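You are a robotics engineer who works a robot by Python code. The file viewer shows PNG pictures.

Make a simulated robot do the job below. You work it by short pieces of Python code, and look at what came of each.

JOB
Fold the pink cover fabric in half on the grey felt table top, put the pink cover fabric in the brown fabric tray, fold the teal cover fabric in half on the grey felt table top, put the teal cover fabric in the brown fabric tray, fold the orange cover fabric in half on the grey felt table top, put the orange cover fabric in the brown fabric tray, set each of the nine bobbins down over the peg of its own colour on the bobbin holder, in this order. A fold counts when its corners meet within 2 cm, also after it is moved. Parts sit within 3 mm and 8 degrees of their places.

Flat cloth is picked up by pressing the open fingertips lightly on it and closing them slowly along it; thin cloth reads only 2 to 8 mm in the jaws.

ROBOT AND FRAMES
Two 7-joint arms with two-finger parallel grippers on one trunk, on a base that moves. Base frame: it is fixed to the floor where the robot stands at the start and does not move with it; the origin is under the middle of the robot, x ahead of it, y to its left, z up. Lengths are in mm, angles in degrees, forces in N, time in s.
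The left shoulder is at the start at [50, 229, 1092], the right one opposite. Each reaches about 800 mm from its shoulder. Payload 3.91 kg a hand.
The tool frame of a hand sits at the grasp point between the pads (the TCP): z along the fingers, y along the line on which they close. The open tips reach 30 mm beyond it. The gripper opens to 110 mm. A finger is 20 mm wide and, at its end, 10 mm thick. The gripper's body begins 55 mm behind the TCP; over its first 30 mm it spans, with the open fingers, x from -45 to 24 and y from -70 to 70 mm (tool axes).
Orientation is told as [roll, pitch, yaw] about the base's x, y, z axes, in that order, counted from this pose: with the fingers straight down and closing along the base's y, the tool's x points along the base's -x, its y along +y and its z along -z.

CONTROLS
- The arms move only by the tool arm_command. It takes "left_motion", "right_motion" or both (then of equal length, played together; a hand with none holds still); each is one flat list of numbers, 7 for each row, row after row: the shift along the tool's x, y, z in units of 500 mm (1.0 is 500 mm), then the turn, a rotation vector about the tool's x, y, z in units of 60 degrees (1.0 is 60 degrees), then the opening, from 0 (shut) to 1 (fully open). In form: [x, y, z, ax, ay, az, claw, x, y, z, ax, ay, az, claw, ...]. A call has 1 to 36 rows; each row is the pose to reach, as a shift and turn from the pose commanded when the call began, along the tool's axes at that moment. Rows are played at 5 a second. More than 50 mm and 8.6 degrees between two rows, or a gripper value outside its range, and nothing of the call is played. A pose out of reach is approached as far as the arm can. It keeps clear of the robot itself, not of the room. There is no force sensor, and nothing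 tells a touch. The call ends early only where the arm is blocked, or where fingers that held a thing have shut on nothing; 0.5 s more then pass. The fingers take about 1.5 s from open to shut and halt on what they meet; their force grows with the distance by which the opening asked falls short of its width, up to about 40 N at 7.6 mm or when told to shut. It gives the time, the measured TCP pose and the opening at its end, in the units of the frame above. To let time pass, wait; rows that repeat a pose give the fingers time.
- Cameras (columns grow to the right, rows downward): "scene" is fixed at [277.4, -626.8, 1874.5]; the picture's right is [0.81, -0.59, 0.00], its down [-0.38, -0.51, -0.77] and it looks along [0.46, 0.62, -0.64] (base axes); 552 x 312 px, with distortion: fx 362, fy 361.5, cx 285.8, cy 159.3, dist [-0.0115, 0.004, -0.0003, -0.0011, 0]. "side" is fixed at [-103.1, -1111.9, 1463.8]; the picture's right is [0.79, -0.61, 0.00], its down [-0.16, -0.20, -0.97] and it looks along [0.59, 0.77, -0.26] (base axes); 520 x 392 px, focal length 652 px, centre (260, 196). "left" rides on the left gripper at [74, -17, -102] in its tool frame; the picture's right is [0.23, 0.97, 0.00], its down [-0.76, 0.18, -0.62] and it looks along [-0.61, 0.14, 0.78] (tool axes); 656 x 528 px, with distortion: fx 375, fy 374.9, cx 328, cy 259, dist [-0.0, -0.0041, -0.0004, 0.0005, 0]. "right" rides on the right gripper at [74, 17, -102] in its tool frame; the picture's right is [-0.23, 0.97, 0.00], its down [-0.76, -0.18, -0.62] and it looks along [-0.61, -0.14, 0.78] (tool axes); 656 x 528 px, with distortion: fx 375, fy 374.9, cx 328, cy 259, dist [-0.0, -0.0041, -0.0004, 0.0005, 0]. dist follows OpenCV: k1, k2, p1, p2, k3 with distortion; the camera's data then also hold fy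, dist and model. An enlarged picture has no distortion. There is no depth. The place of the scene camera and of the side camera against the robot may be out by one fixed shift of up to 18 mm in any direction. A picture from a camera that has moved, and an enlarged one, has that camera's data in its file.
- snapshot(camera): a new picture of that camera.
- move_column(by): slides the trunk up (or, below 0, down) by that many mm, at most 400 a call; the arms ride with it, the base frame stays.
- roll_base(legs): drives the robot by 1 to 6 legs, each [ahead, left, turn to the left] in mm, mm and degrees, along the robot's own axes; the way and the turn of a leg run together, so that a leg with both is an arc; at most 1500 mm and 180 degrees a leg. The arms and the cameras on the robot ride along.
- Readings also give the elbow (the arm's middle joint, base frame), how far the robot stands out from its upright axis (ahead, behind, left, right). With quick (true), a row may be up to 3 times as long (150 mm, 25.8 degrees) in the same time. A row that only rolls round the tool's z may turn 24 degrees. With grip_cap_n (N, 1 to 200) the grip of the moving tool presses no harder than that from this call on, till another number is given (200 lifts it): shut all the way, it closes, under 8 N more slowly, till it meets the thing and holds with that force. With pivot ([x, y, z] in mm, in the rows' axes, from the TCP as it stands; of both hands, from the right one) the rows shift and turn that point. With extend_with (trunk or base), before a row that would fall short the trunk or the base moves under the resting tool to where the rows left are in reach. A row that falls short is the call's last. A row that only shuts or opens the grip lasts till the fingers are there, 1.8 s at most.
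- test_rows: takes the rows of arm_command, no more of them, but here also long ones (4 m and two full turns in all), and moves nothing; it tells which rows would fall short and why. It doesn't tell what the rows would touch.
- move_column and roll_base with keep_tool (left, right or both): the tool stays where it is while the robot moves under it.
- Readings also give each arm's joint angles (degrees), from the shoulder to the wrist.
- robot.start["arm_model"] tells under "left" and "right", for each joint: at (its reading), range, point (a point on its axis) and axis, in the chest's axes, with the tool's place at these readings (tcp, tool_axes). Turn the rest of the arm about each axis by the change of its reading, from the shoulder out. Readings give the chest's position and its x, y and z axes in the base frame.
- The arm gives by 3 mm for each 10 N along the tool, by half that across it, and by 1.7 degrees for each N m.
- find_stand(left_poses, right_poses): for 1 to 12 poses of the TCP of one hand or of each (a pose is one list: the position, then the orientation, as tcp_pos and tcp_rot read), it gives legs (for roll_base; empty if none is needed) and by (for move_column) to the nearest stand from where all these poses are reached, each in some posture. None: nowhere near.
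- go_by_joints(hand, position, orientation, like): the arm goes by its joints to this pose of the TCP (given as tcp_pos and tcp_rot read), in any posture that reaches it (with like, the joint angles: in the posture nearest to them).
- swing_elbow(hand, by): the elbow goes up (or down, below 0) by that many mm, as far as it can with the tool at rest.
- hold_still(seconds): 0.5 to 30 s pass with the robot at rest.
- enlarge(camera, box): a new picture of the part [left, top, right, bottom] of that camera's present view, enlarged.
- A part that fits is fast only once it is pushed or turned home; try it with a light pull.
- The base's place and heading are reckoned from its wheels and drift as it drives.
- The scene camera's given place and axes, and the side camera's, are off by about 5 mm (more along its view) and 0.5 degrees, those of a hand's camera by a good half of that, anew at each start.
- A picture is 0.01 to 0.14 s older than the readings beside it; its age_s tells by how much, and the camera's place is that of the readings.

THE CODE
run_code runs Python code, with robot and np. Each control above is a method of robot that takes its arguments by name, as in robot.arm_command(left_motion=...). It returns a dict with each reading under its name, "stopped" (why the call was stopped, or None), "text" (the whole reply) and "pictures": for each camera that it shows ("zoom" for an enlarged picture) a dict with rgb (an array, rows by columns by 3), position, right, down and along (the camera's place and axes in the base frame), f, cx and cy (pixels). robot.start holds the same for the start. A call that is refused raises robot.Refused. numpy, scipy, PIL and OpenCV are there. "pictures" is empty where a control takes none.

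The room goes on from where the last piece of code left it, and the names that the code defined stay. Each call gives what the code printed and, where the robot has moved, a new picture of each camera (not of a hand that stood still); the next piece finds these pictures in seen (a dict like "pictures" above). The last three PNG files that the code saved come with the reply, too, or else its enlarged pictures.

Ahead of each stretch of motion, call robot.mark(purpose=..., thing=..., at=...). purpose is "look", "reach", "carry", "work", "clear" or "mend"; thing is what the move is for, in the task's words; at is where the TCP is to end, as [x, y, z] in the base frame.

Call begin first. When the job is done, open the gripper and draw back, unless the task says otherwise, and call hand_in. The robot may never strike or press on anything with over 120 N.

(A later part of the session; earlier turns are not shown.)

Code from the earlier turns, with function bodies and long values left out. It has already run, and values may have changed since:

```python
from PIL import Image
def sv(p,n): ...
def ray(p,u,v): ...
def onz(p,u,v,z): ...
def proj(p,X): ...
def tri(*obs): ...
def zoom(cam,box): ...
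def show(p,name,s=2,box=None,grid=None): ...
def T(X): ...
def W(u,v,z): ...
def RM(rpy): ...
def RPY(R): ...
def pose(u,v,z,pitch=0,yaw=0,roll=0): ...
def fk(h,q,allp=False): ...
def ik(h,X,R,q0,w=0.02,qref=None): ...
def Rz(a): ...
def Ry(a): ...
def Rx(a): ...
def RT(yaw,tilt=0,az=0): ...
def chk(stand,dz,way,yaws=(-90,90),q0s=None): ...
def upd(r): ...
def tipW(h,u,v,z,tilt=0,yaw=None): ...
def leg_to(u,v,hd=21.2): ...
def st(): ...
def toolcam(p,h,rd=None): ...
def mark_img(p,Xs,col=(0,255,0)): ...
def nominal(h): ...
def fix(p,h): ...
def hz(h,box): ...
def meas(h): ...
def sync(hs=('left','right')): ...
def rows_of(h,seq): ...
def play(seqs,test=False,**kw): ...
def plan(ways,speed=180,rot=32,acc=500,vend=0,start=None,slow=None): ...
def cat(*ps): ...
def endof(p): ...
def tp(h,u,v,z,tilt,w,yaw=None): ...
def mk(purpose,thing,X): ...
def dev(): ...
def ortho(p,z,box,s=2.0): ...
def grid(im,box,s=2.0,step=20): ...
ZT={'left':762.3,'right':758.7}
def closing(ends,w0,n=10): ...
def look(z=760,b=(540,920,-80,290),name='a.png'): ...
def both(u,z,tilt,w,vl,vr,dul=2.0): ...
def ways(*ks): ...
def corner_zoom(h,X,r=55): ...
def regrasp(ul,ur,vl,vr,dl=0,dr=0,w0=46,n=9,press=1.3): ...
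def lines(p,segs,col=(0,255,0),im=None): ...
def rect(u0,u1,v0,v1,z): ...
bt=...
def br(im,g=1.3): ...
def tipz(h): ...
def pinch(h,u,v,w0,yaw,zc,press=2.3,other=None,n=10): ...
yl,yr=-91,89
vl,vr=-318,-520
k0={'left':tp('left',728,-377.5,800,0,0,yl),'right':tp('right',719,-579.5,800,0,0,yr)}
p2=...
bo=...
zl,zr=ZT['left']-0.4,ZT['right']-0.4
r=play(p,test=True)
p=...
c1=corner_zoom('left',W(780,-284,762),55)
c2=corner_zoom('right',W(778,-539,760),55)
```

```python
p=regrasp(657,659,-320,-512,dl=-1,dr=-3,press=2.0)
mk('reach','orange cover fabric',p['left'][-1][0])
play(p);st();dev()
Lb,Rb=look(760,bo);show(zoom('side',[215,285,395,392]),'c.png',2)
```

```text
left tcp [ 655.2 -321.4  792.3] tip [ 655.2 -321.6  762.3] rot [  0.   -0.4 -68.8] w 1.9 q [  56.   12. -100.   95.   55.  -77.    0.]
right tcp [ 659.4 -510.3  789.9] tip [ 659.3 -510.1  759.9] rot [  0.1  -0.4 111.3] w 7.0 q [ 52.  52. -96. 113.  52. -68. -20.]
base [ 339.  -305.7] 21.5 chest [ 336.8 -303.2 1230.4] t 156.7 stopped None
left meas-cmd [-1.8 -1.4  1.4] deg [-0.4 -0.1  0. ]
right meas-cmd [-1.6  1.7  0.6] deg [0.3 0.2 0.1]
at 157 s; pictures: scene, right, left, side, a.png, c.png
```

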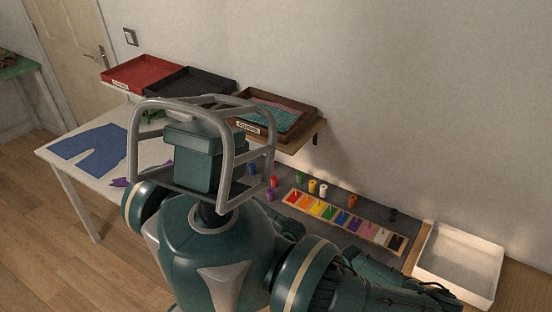

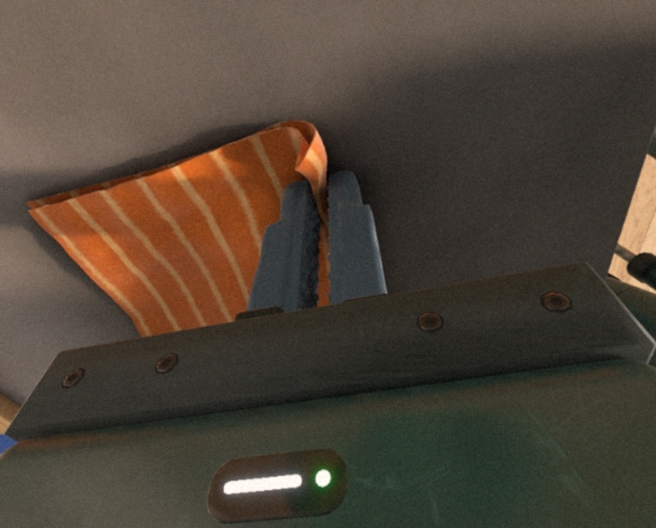

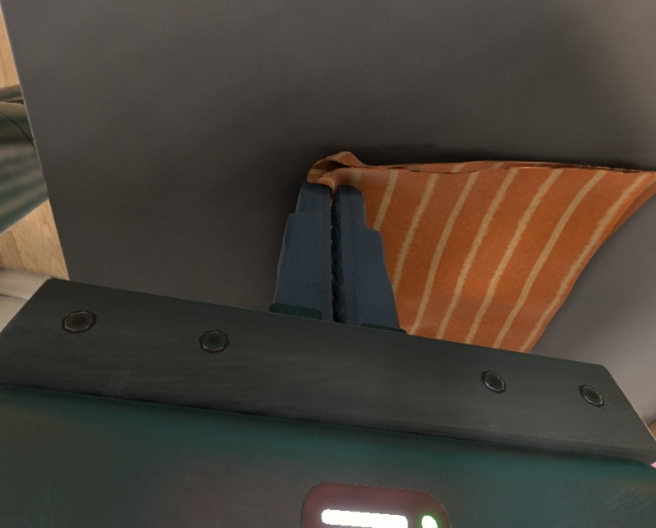

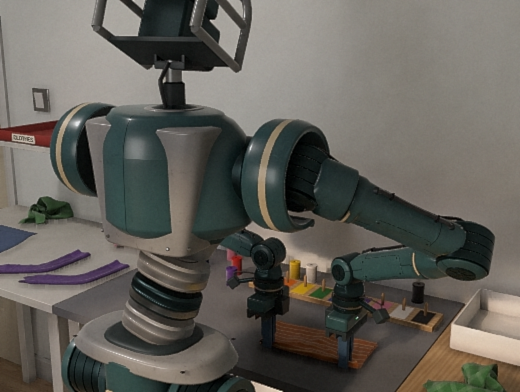

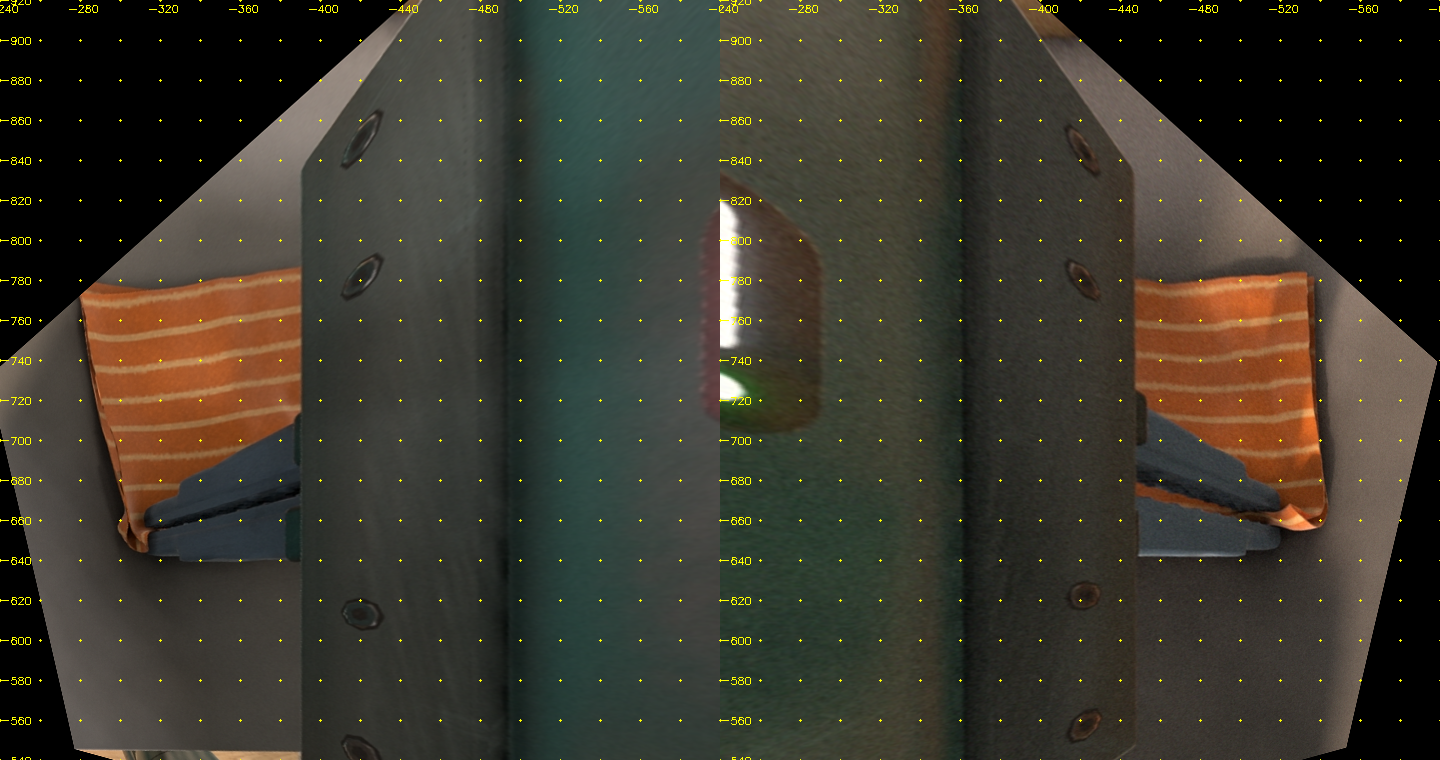

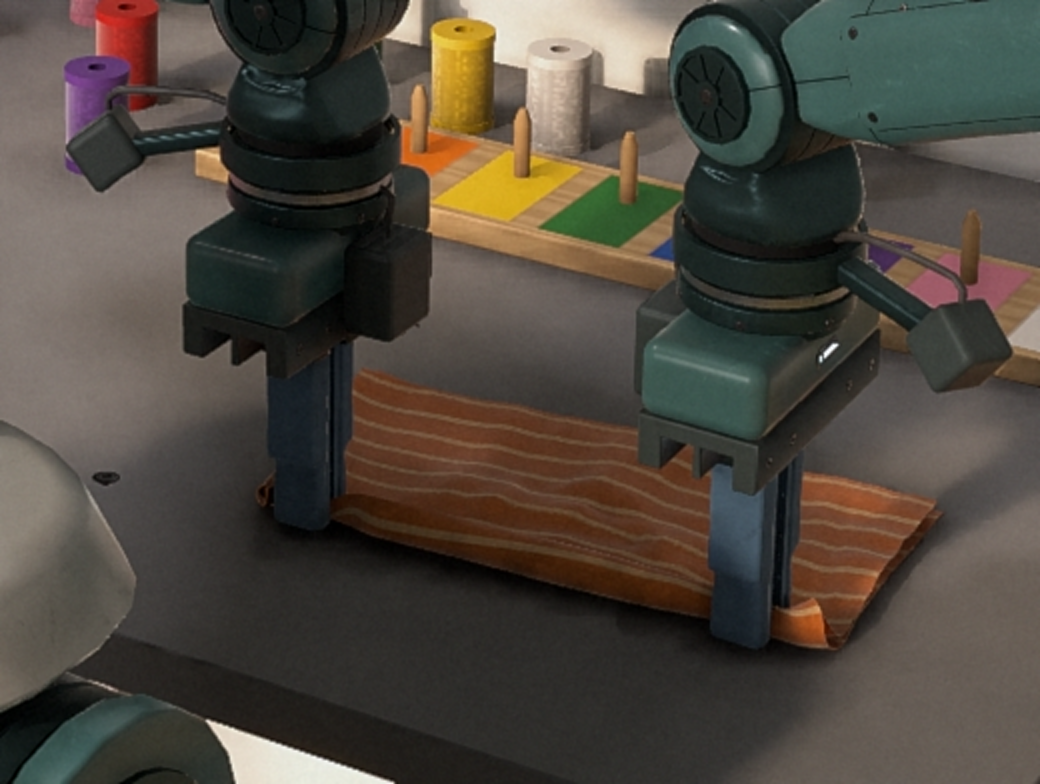

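```python
p=plan(ways(both(672,810,0,0,-320,-511,-1),both(715,925,12,0,-300,-491,0)),speed=130,slow=[80,130])
mk('carry','orange cover fabric',W(1000,30,1150))
play(p);st();dev()
show(zoom('side',[215,215,395,352]),'c.png',2)
Image.fromarray(br(np.hstack([hz('left',[180,0,480,240])['rgb'],hz('right',[180,0,480,240])['rgb']]))).save('b.png')
```

```text
left tcp [ 708.3 -299.7  956.6] tip [ 714.5 -299.8  927.3] rot [ 12.   -0.2 -68.8] w 1.9 q [ 73.  17. -90. 113.  61. -92.   4.]
right tcp [ 708.7 -490.7  954.5] tip [ 714.9 -490.5  925.1] rot [-11.9  -0.3 111.3] w 1.9 q [ 68.  55. -86. 129.  61. -84. -15.]
base [ 339.  -305.8] 21.5 chest [ 337.3 -303.4 1230.1] t 159.3 stopped None
left meas-cmd [-0.5  0.3  0.9] deg [-0.2 -0.1  0. ]
right meas-cmd [-0.   0.3  0.4] deg [0.2 0.2 0.1]
at 161 s; pictures: scene, right, left, side, c.png, b.png
```

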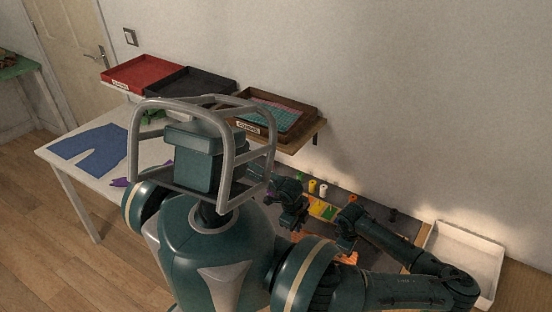

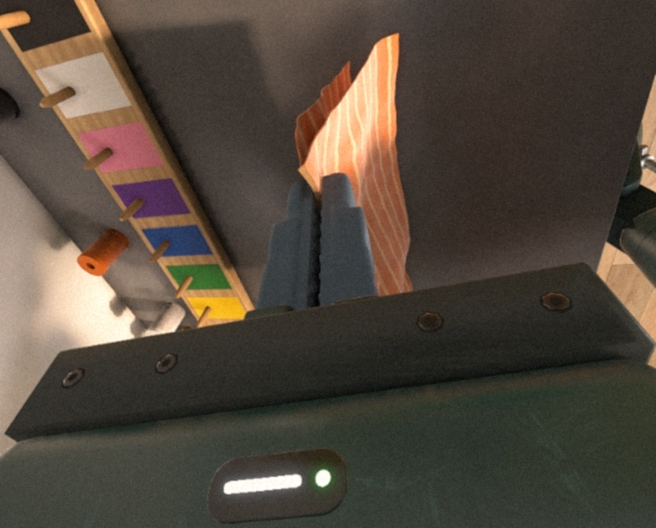

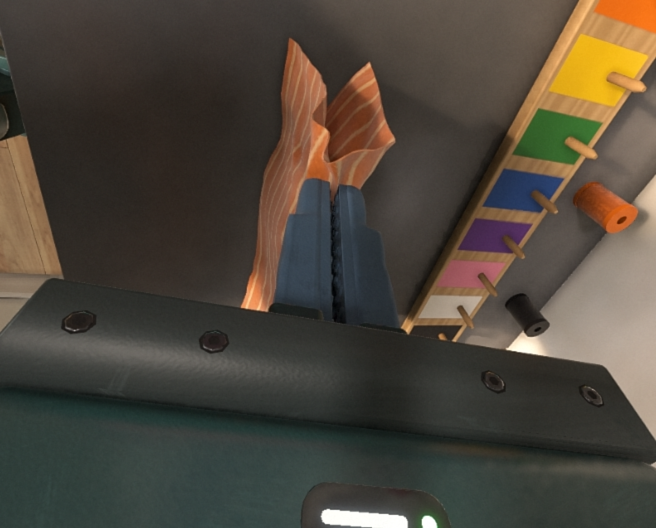

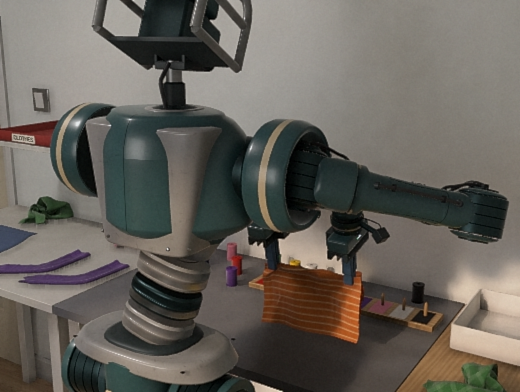

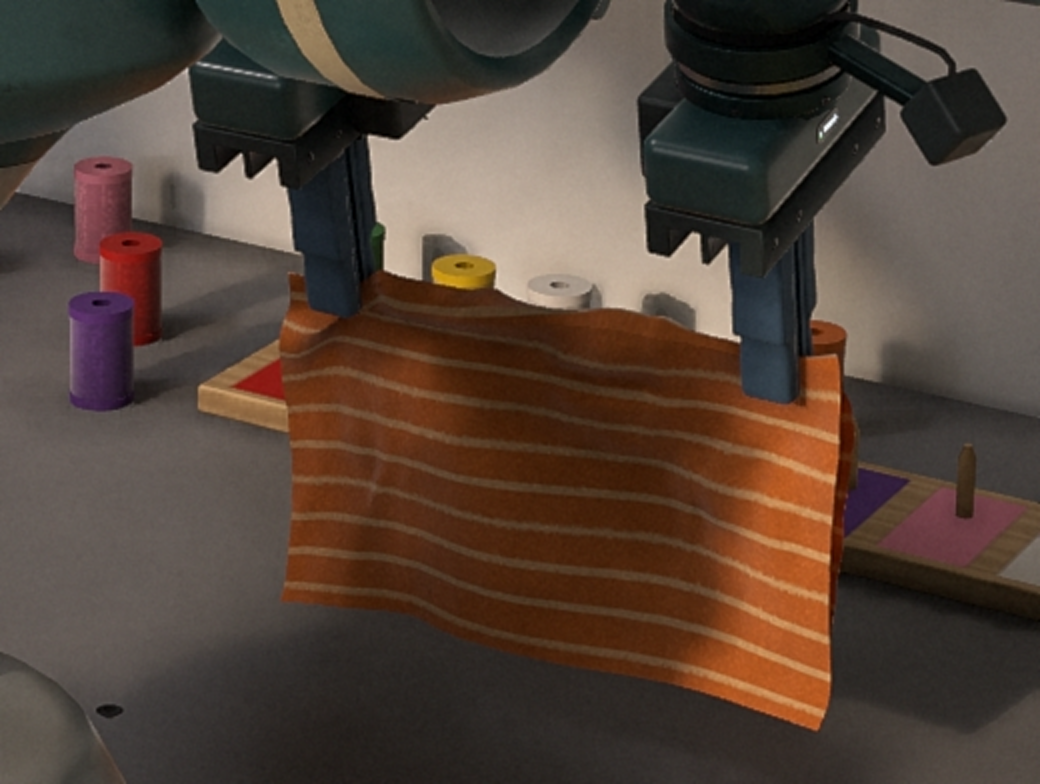

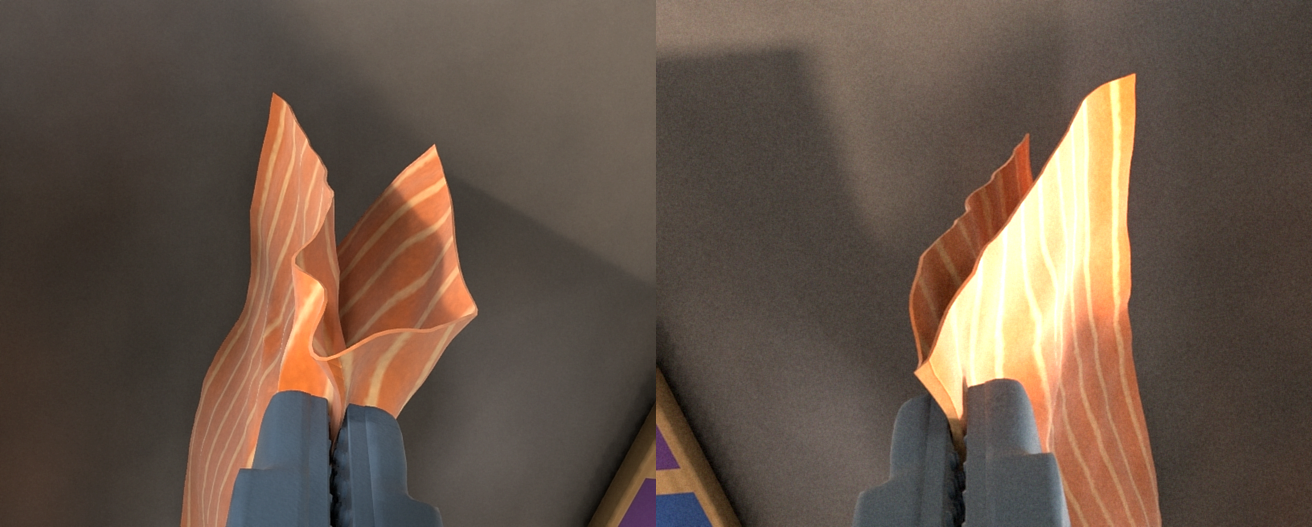

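```python
SP1={h:fix(seen[h],h) for h in('left','right')}
p=plan(ways(both(775,1090,32,0,-230,-421,0),both(820,1300,52,0,-137,-328,1)),speed=210)
r=play(p,test=True)
if 'every row' in r['text']:
    play(p)
    l=leg_to(338,-42,21.0);print(l)
    r=upd(robot.roll_base(legs=[l]));sync();st()
    a=hz('left',[100,0,400,240]);b_=hz('right',[260,0,560,240]);c=zoom('scene',[180,60,330,160])
    ims=[]
    for p_,du,dz in ((a,0,0),(b_,-5,-4)):
        im=lines(p_,rect(908+du,1140+du,-131,198,1128+dz));im=lines(p_,rect(912+du,1131+du,-127,194,1098+dz),(0,255,255),im)
        ims.append(br(im))
    Image.fromarray(np.hstack(ims)).save('a.png');show(c,'c.png',2)
```

```text
every row is in reach
[-0.735158758160563, 263.7732382541163, -0.5]
left tcp [ 797.8  120.2 1319.8] tip [ 821.3  119.9 1301.2] rot [ 51.8   0.1 -69.6] w 1.9 q [ 108.   45.  -66.  120.   69. -100.  -22.]
right tcp [ 793.8  -71.5 1318.6] tip [ 817.3  -71.7 1300. ] rot [-51.8  -0.1 110.5] w 1.9 q [ 118.   21.  -78.  109.   69. -100.   -6.]
base [335.4 -38.5] 21.5 chest [ 336.1  -42.4 1229.8] t 167.5 stopped None
at 168 s; pictures: scene, right, left, side, a.png, c.png
```

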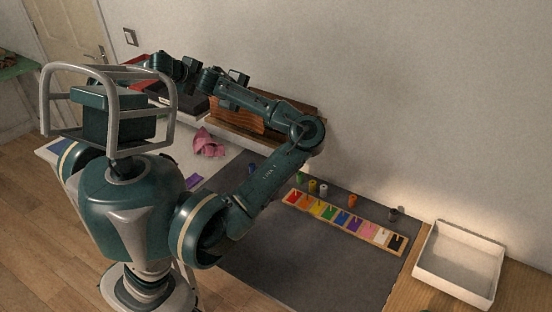

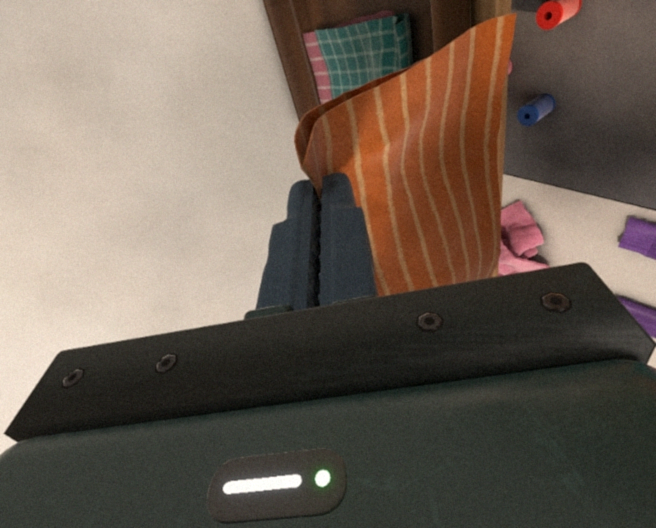

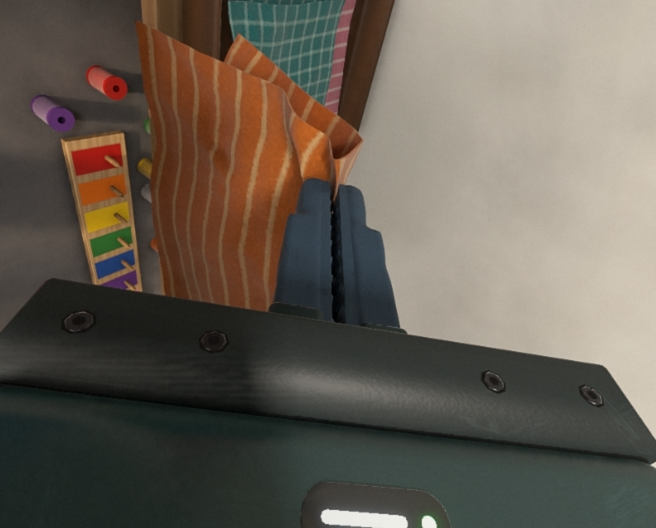

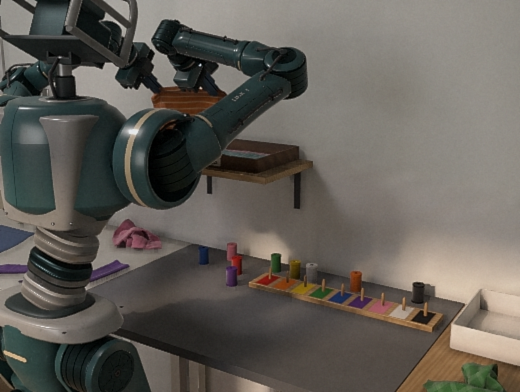

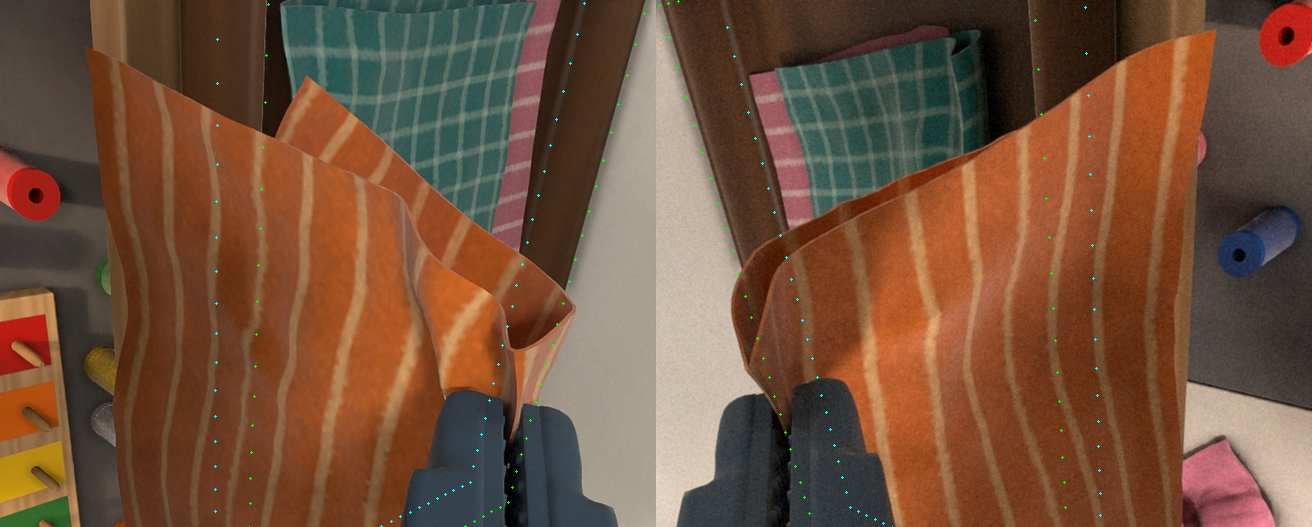

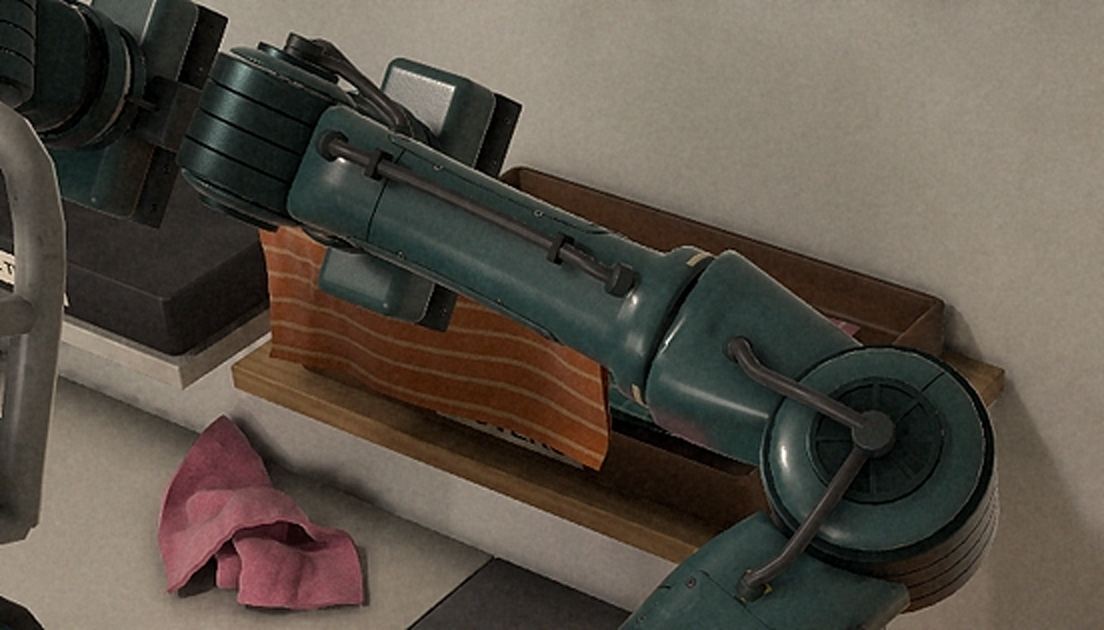

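```python
vl,vr=131,-60
p=plan(ways(both(960,1303,55,0,vl-3,vr-3),both(1070,1288,57,0,vl,vr),both(1094,1261,56,0,vl,vr),both(1081,1243,53,0,vl,vr),both(1052,1225,49,0,vl,vr),both(1026,1203,43,0,vl,vr),both(982,1157,30,0,vl,vr),both(952,1131,21,0,vl,vr),both(942,1125,18,0,vl,vr)),speed=150,slow=[150,130,60,55,60,75,85,75,45],acc=300)
print(len(p['left']))
r=play(p,test=True)
if 'every row' in r['text']:
    mk('carry','orange cover fabric',p['left'][-1][0])
    play(p);st();dev()
    La,Ra=look(1104,bt)
    c1=corner_zoom('left',W(1080,160,1104),80);c2=corner_zoom('right',W(1078,-92,1100),80)
    Image.fromarray(br(np.hstack([c1['rgb'],c2['rgb']]))).save('b.png')
    show(zoom('scene',[190,75,340,165]),'c.png',2)
```

```text
29
every row is in reach
left tcp [ 935.   130.7 1154.8] tip [ 944.2  130.8 1126.3] rot [ 17.9   0.1 -68.7] w 1.9 q [ 92.  30. -74.  76.  75. -95. -46.]
right tcp [ 931.1  -60.1 1153.3] tip [ 940.5  -60.  1124.8] rot [-18.2  -0.1 111.3] w 1.9 q [ 98.   8. -83.  63.  78. -91. -35.]
base [335.4 -38.4] 21.5 chest [ 336.2  -42.1 1229.3] t 174.2 stopped None
left meas-cmd [ 0.2 -0.3 -0.1] deg [0.1 0.1 0.1]
right meas-cmd [ 0.4 -0.1 -0. ] deg [ 0.2 -0.2  0.1]
at 174 s; pictures: scene, right, left, side, a.png, b.png, c.png
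```

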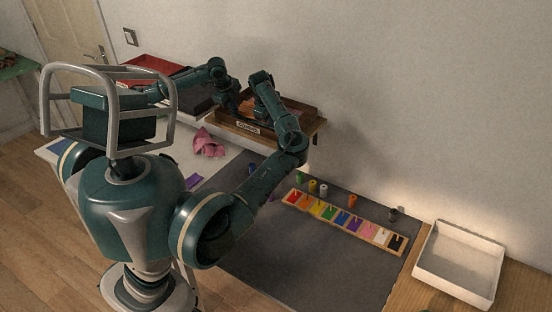

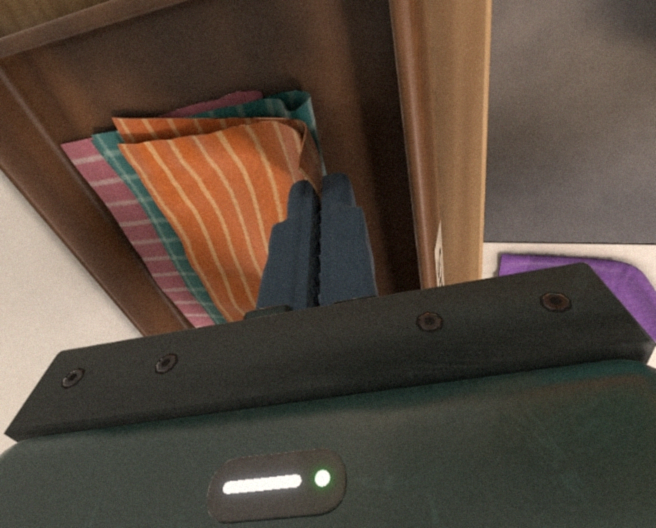

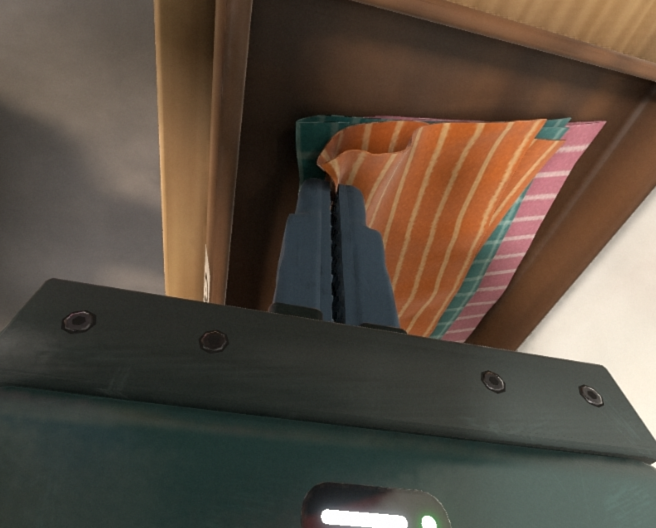

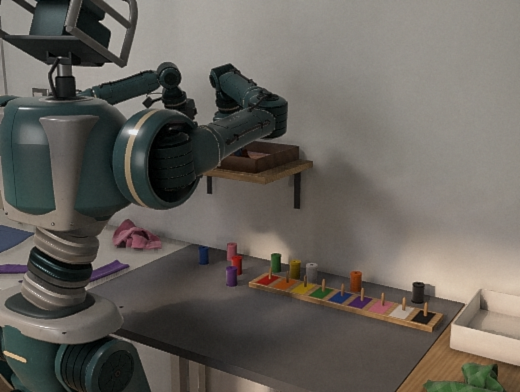

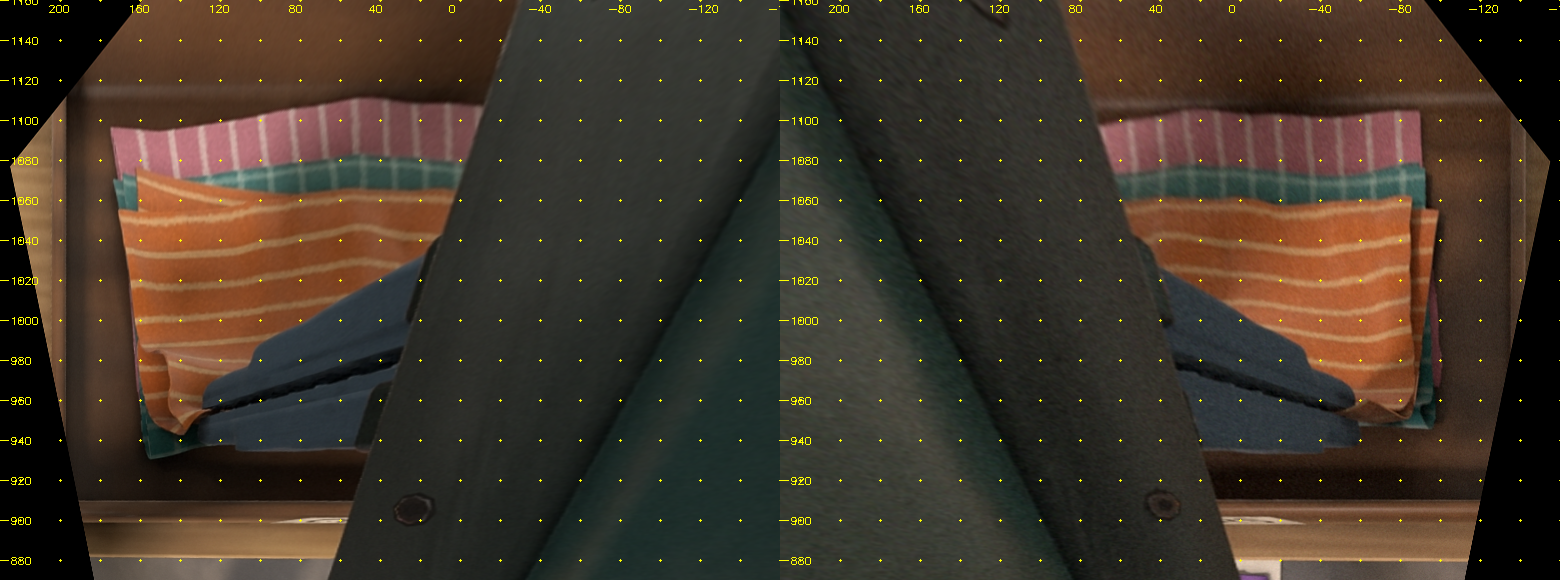

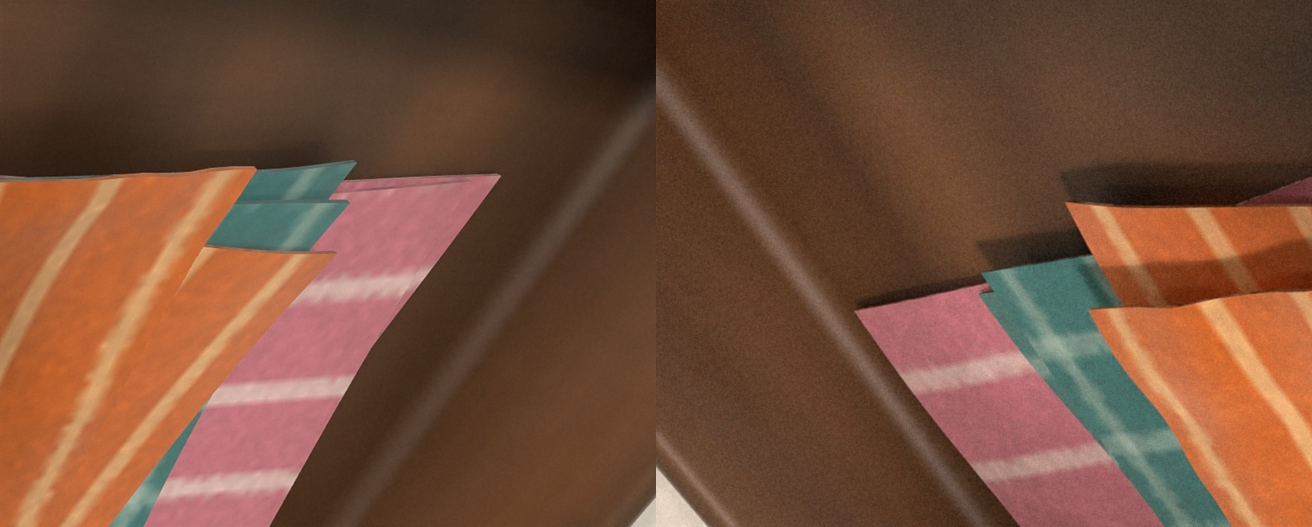

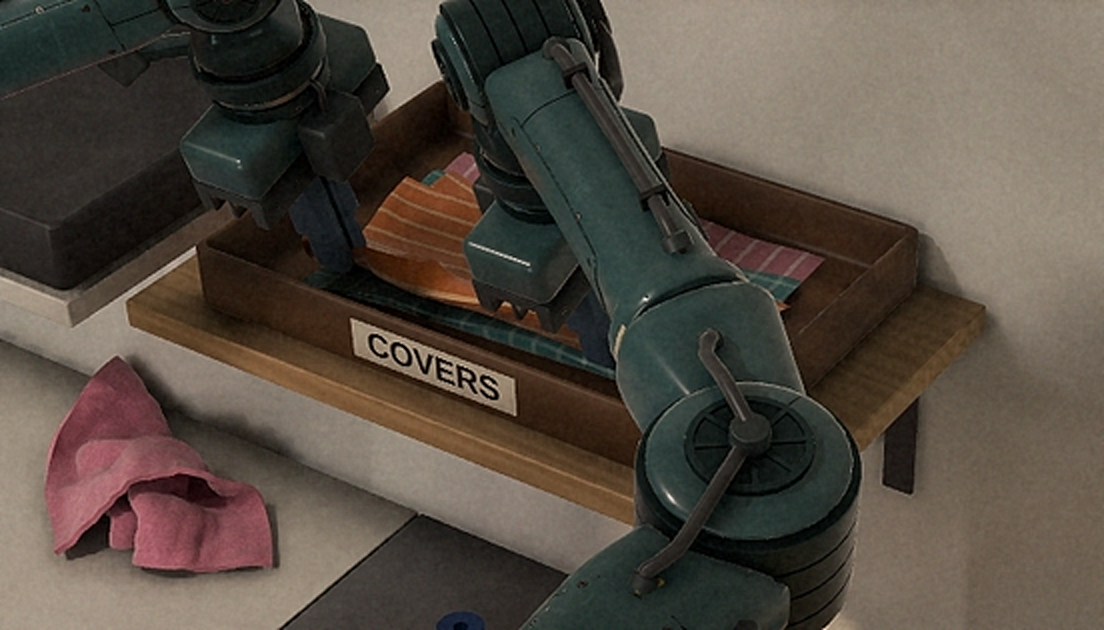

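```python
p=plan(ways(both(942,1128,18,18,vl,vr),both(947,1142,19,24,vl,vr),both(985,1160,25,16,vl,vr)),speed=70,slow=[25,40,80])
mk('clear','orange cover fabric',p['left'][-1][0])
play(p);st();dev()
Lc,Rc=look(1104,bt)
c3=corner_zoom('left',W(1075,160,1104),70);c4=corner_zoom('right',W(1072,-92,1100),70)
Image.fromarray(br(np.hstack([c3['rgb'],c4['rgb']]))).save('b.png')
show(zoom('scene',[190,75,340,165]),'c.png',2)
```

```text
left tcp [ 974.6  131.8 1188.6] tip [ 987.2  131.8 1161.4] rot [ 24.9  -0.1 -68.6] w 15.9 q [ 96.  27. -75.  68.  72. -90. -50.]
right tcp [ 970.5  -59.9 1187.1] tip [ 983.2  -59.9 1159.9] rot [-25.    0.1 111.3] w 14.9 q [101.   4. -82.  54.  75. -87. -41.]
base [335.4 -38.4] 21.5 chest [ 336.5  -42.3 1228.7] t 176.3 stopped None
left meas-cmd [0.3 0.8 0. ] deg [-0.1  0.1  0.2]
right meas-cmd [0.2 0.1 0.1] deg [-0.1 -0.   0.1]
at 176 s; pictures: scene, right, left, side, a.png, b.png, c.png
```

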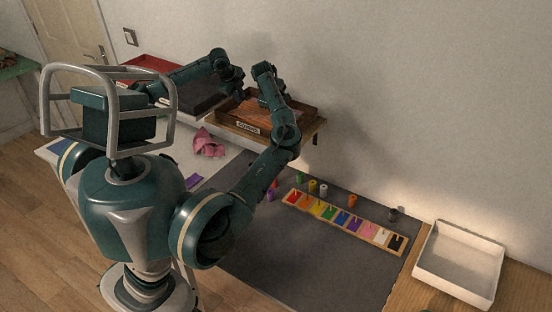

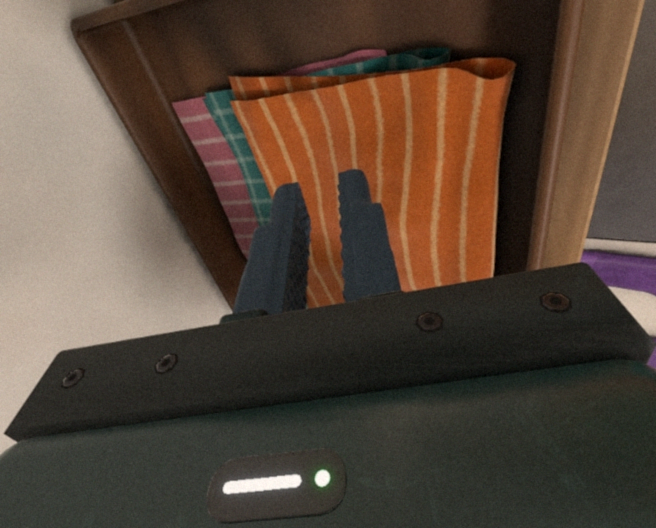

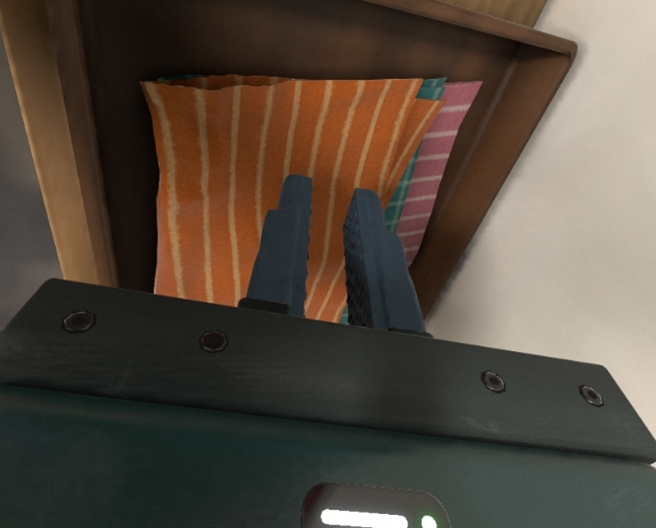

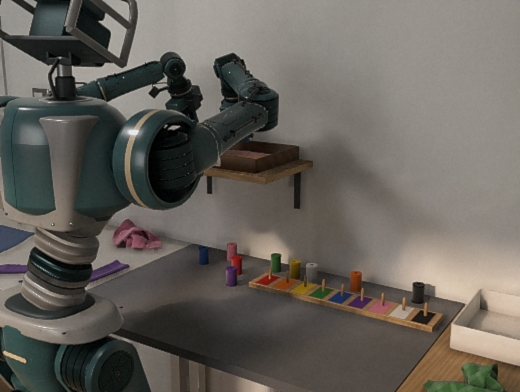

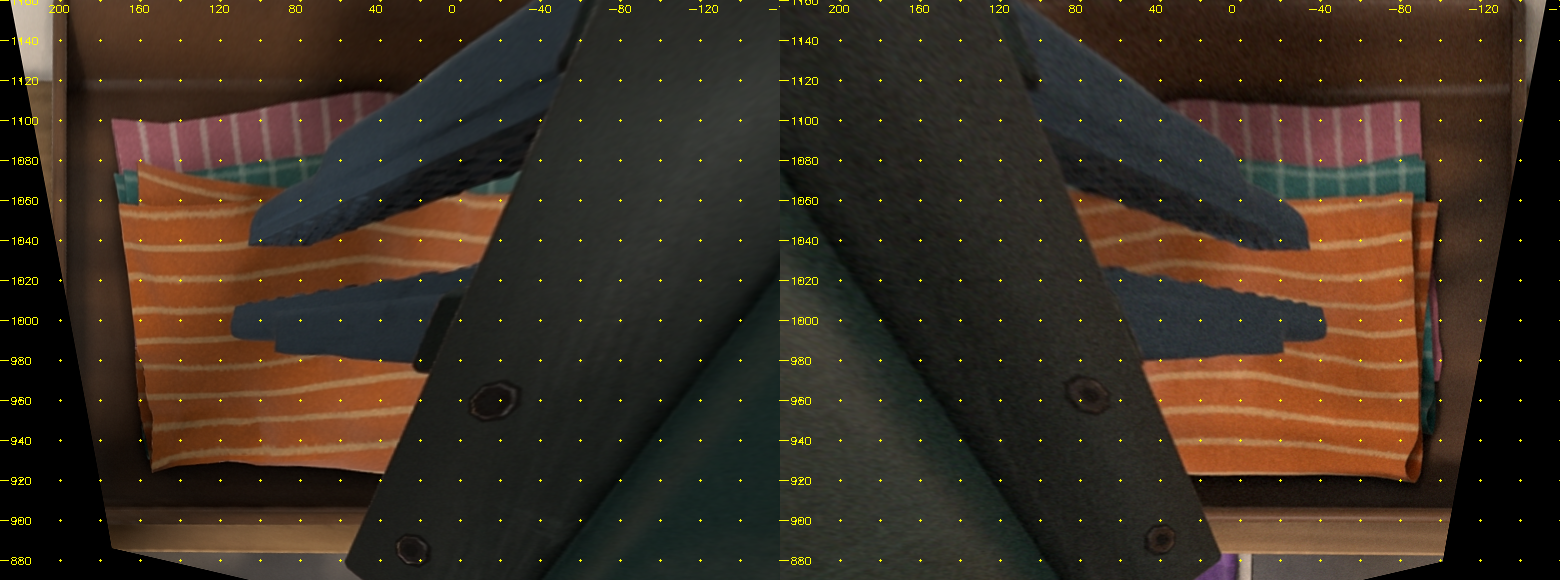

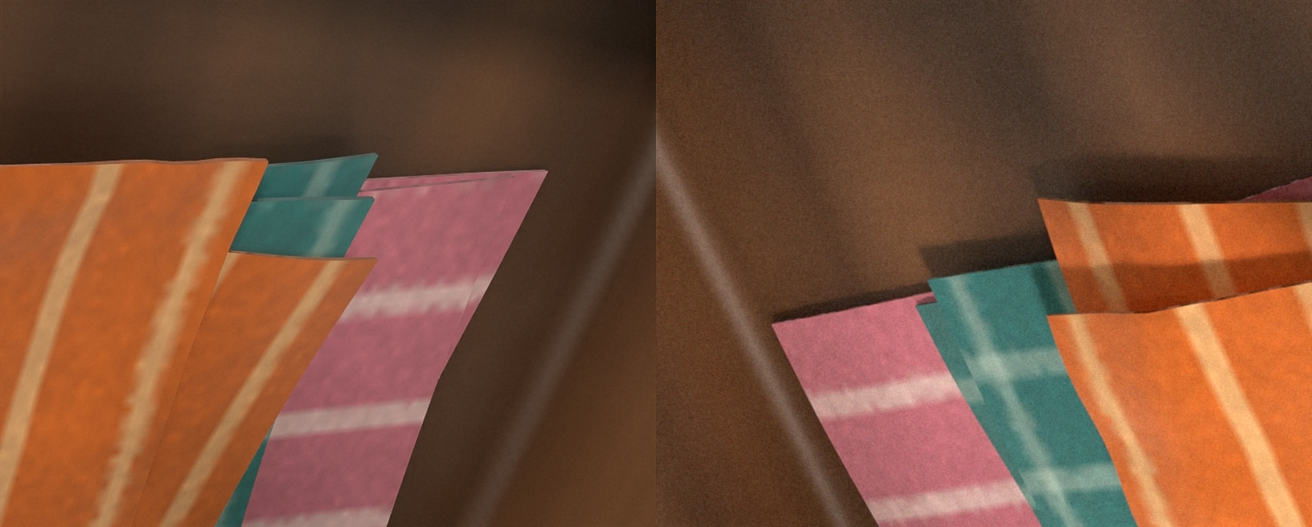

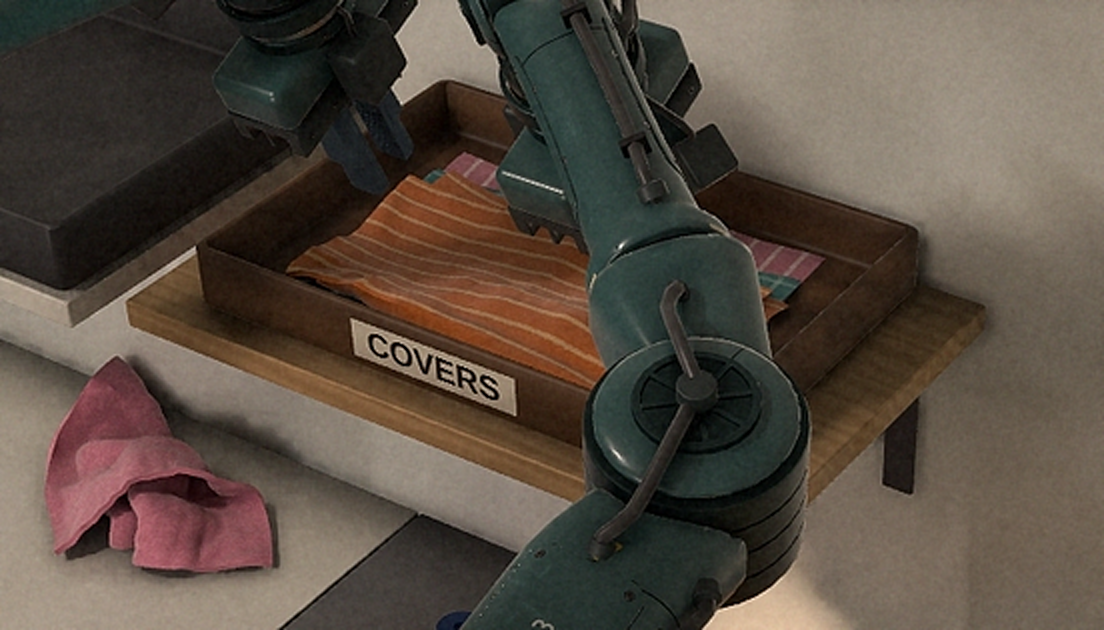

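```python
p=plan({'left':[tp('left',1062,148,1135,33,0),tp('left',1082,152,1116,35,0),tp('left',1082,152,1105,35,0)],'right':[tp('right',1035,-53,1135,27,0),tp('right',1050,-50,1115,28,0),tp('right',1050,-50,1101.5,28,0)]},speed=80,slow=[80,60,22])
r=play(p,test=True)
if 'every row' in r['text']:
    mk('mend','orange cover fabric',p['left'][-1][0])
    play(p);st();dev()
    c3=corner_zoom('left',W(1072,160,1104),80);c4=corner_zoom('right',W(1065,-92,1100),80)
    Image.fromarray(br(np.hstack([c3['rgb'],c4['rgb']]))).save('b.png')
    Lc,Rc=look(1102,bt)
```

```text
every row is in reach
left tcp [1065.   152.1 1131.1] tip [1082.2  152.2 1106.5] rot [ 35.    0.1 -68.6] w 0.0 q [ 90.  20. -75.  48.  64. -70. -61.]
right tcp [1035.9  -50.1 1129. ] tip [1050.2  -50.1 1102.6] rot [-28.4   0.1 111.4] w 0.0 q [ 95. -11. -83.  22.  71. -73. -56.]
base [335.4 -38.4] 21.5 chest [ 336.   -42.5 1228.8] t 179.0 stopped None
left meas-cmd [0.2 0.1 1.5] deg [0.1 0.  0.2]
right meas-cmd [-0.  -0.1  1. ] deg [ 0.1 -0.4  0.2]
at 179 s; pictures: scene, right, left, side, b.png, a.png
```

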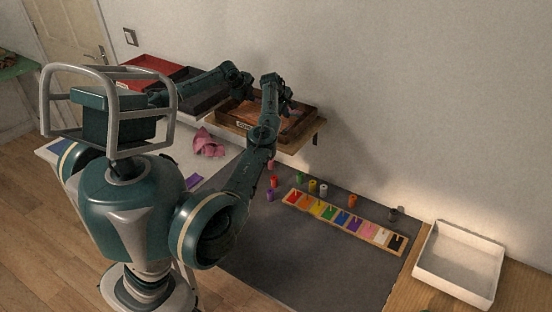

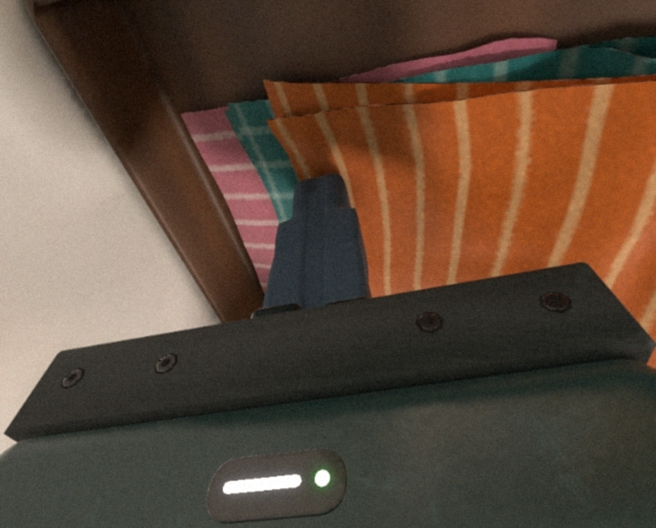

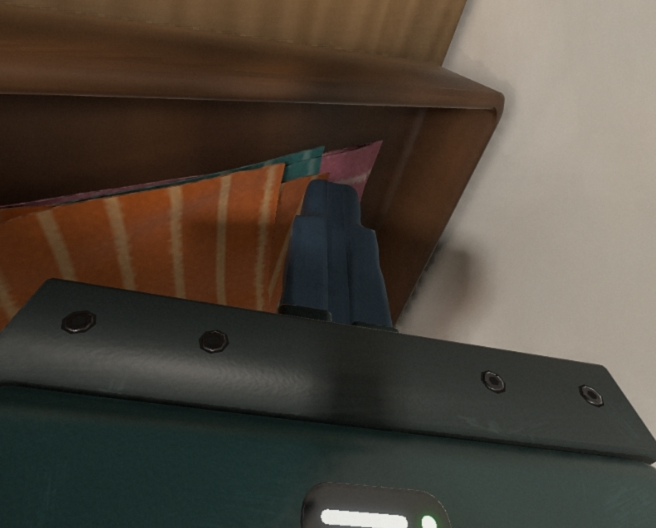

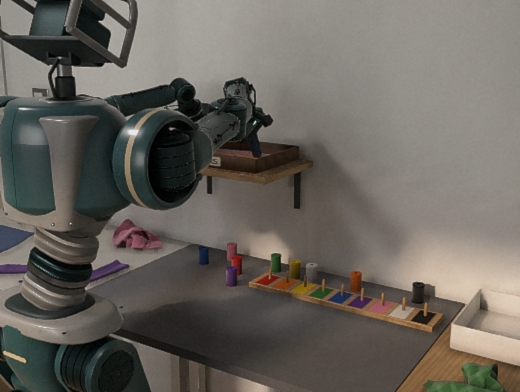

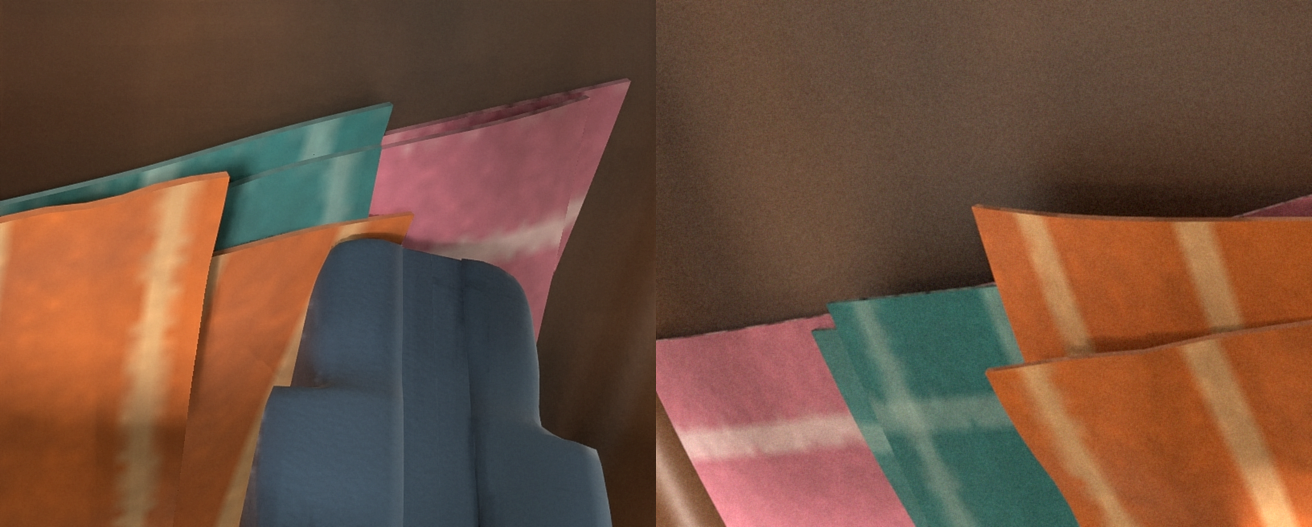

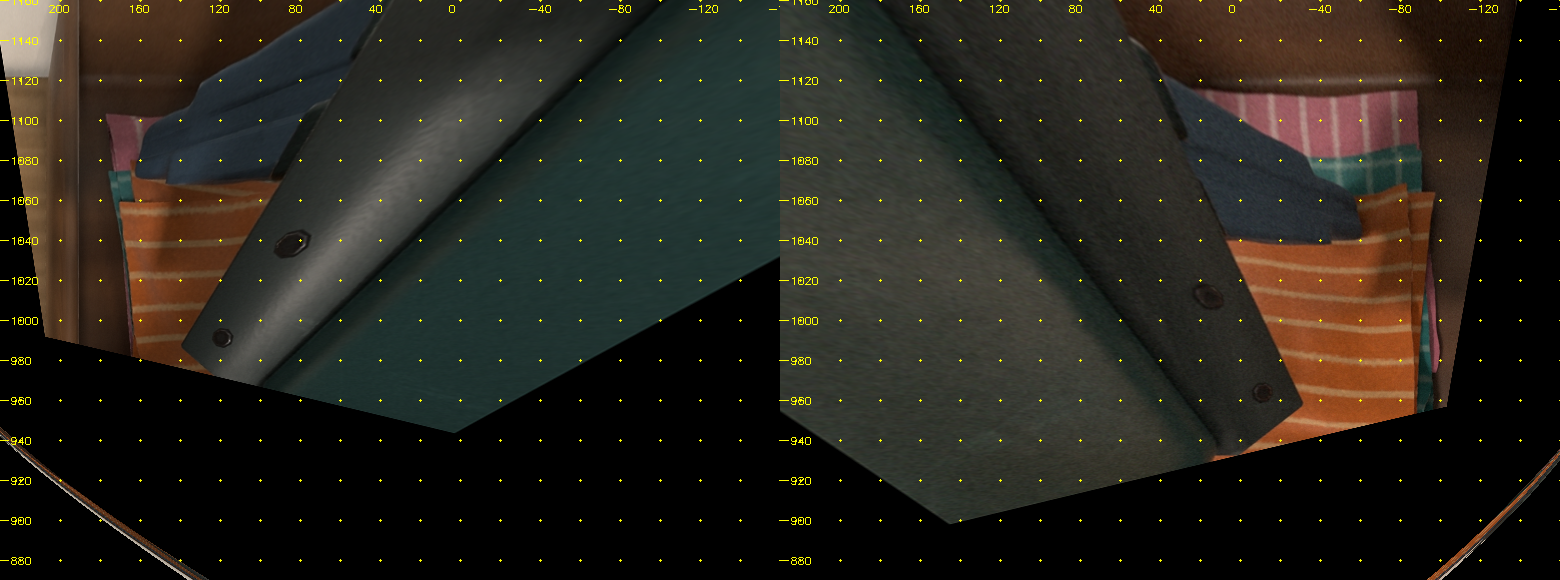

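```python
p=plan({'left':[tp('left',1082,152,1103.3,35,0)]*2,'right':[tp('right',1050,-50.5,1101.3,28,0),tp('right',1050,-61.5,1101.3,28,0)]},speed=18)
mk('mend','orange cover fabric',p['right'][-1][0])
play(p);st();dev()
c3=corner_zoom('left',W(1072,160,1104),80);c4=corner_zoom('right',W(1065,-92,1100),80)
Image.fromarray(br(np.hstack([c3['rgb'],c4['rgb']]))).save('b.png')
Lc,Rc=look(1102,bt)
```

```text
left tcp [1064.8  151.9 1130.9] tip [1082.1  152.  1106.4] rot [ 35.1   0.1 -68.6] w 0.0 q [ 90.  20. -75.  48.  63. -70. -61.]
right tcp [1035.7  -60.4 1128.9] tip [1049.9  -60.4 1102.5] rot [-28.2   0.  111.5] w 0.0 q [ 95.  -8. -82.  27.  70. -74. -55.]
base [335.4 -38.4] 21.5 chest [ 335.7  -42.4 1228.5] t 180.1 stopped None
left meas-cmd [ 0.  -0.1  3. ] deg [ 0.1 -0.1  0.2]
right meas-cmd [-0.2  1.1  1.1] deg [ 0.1 -0.2  0.3]
at 180 s; pictures: scene, right, side, b.png, a.png
```

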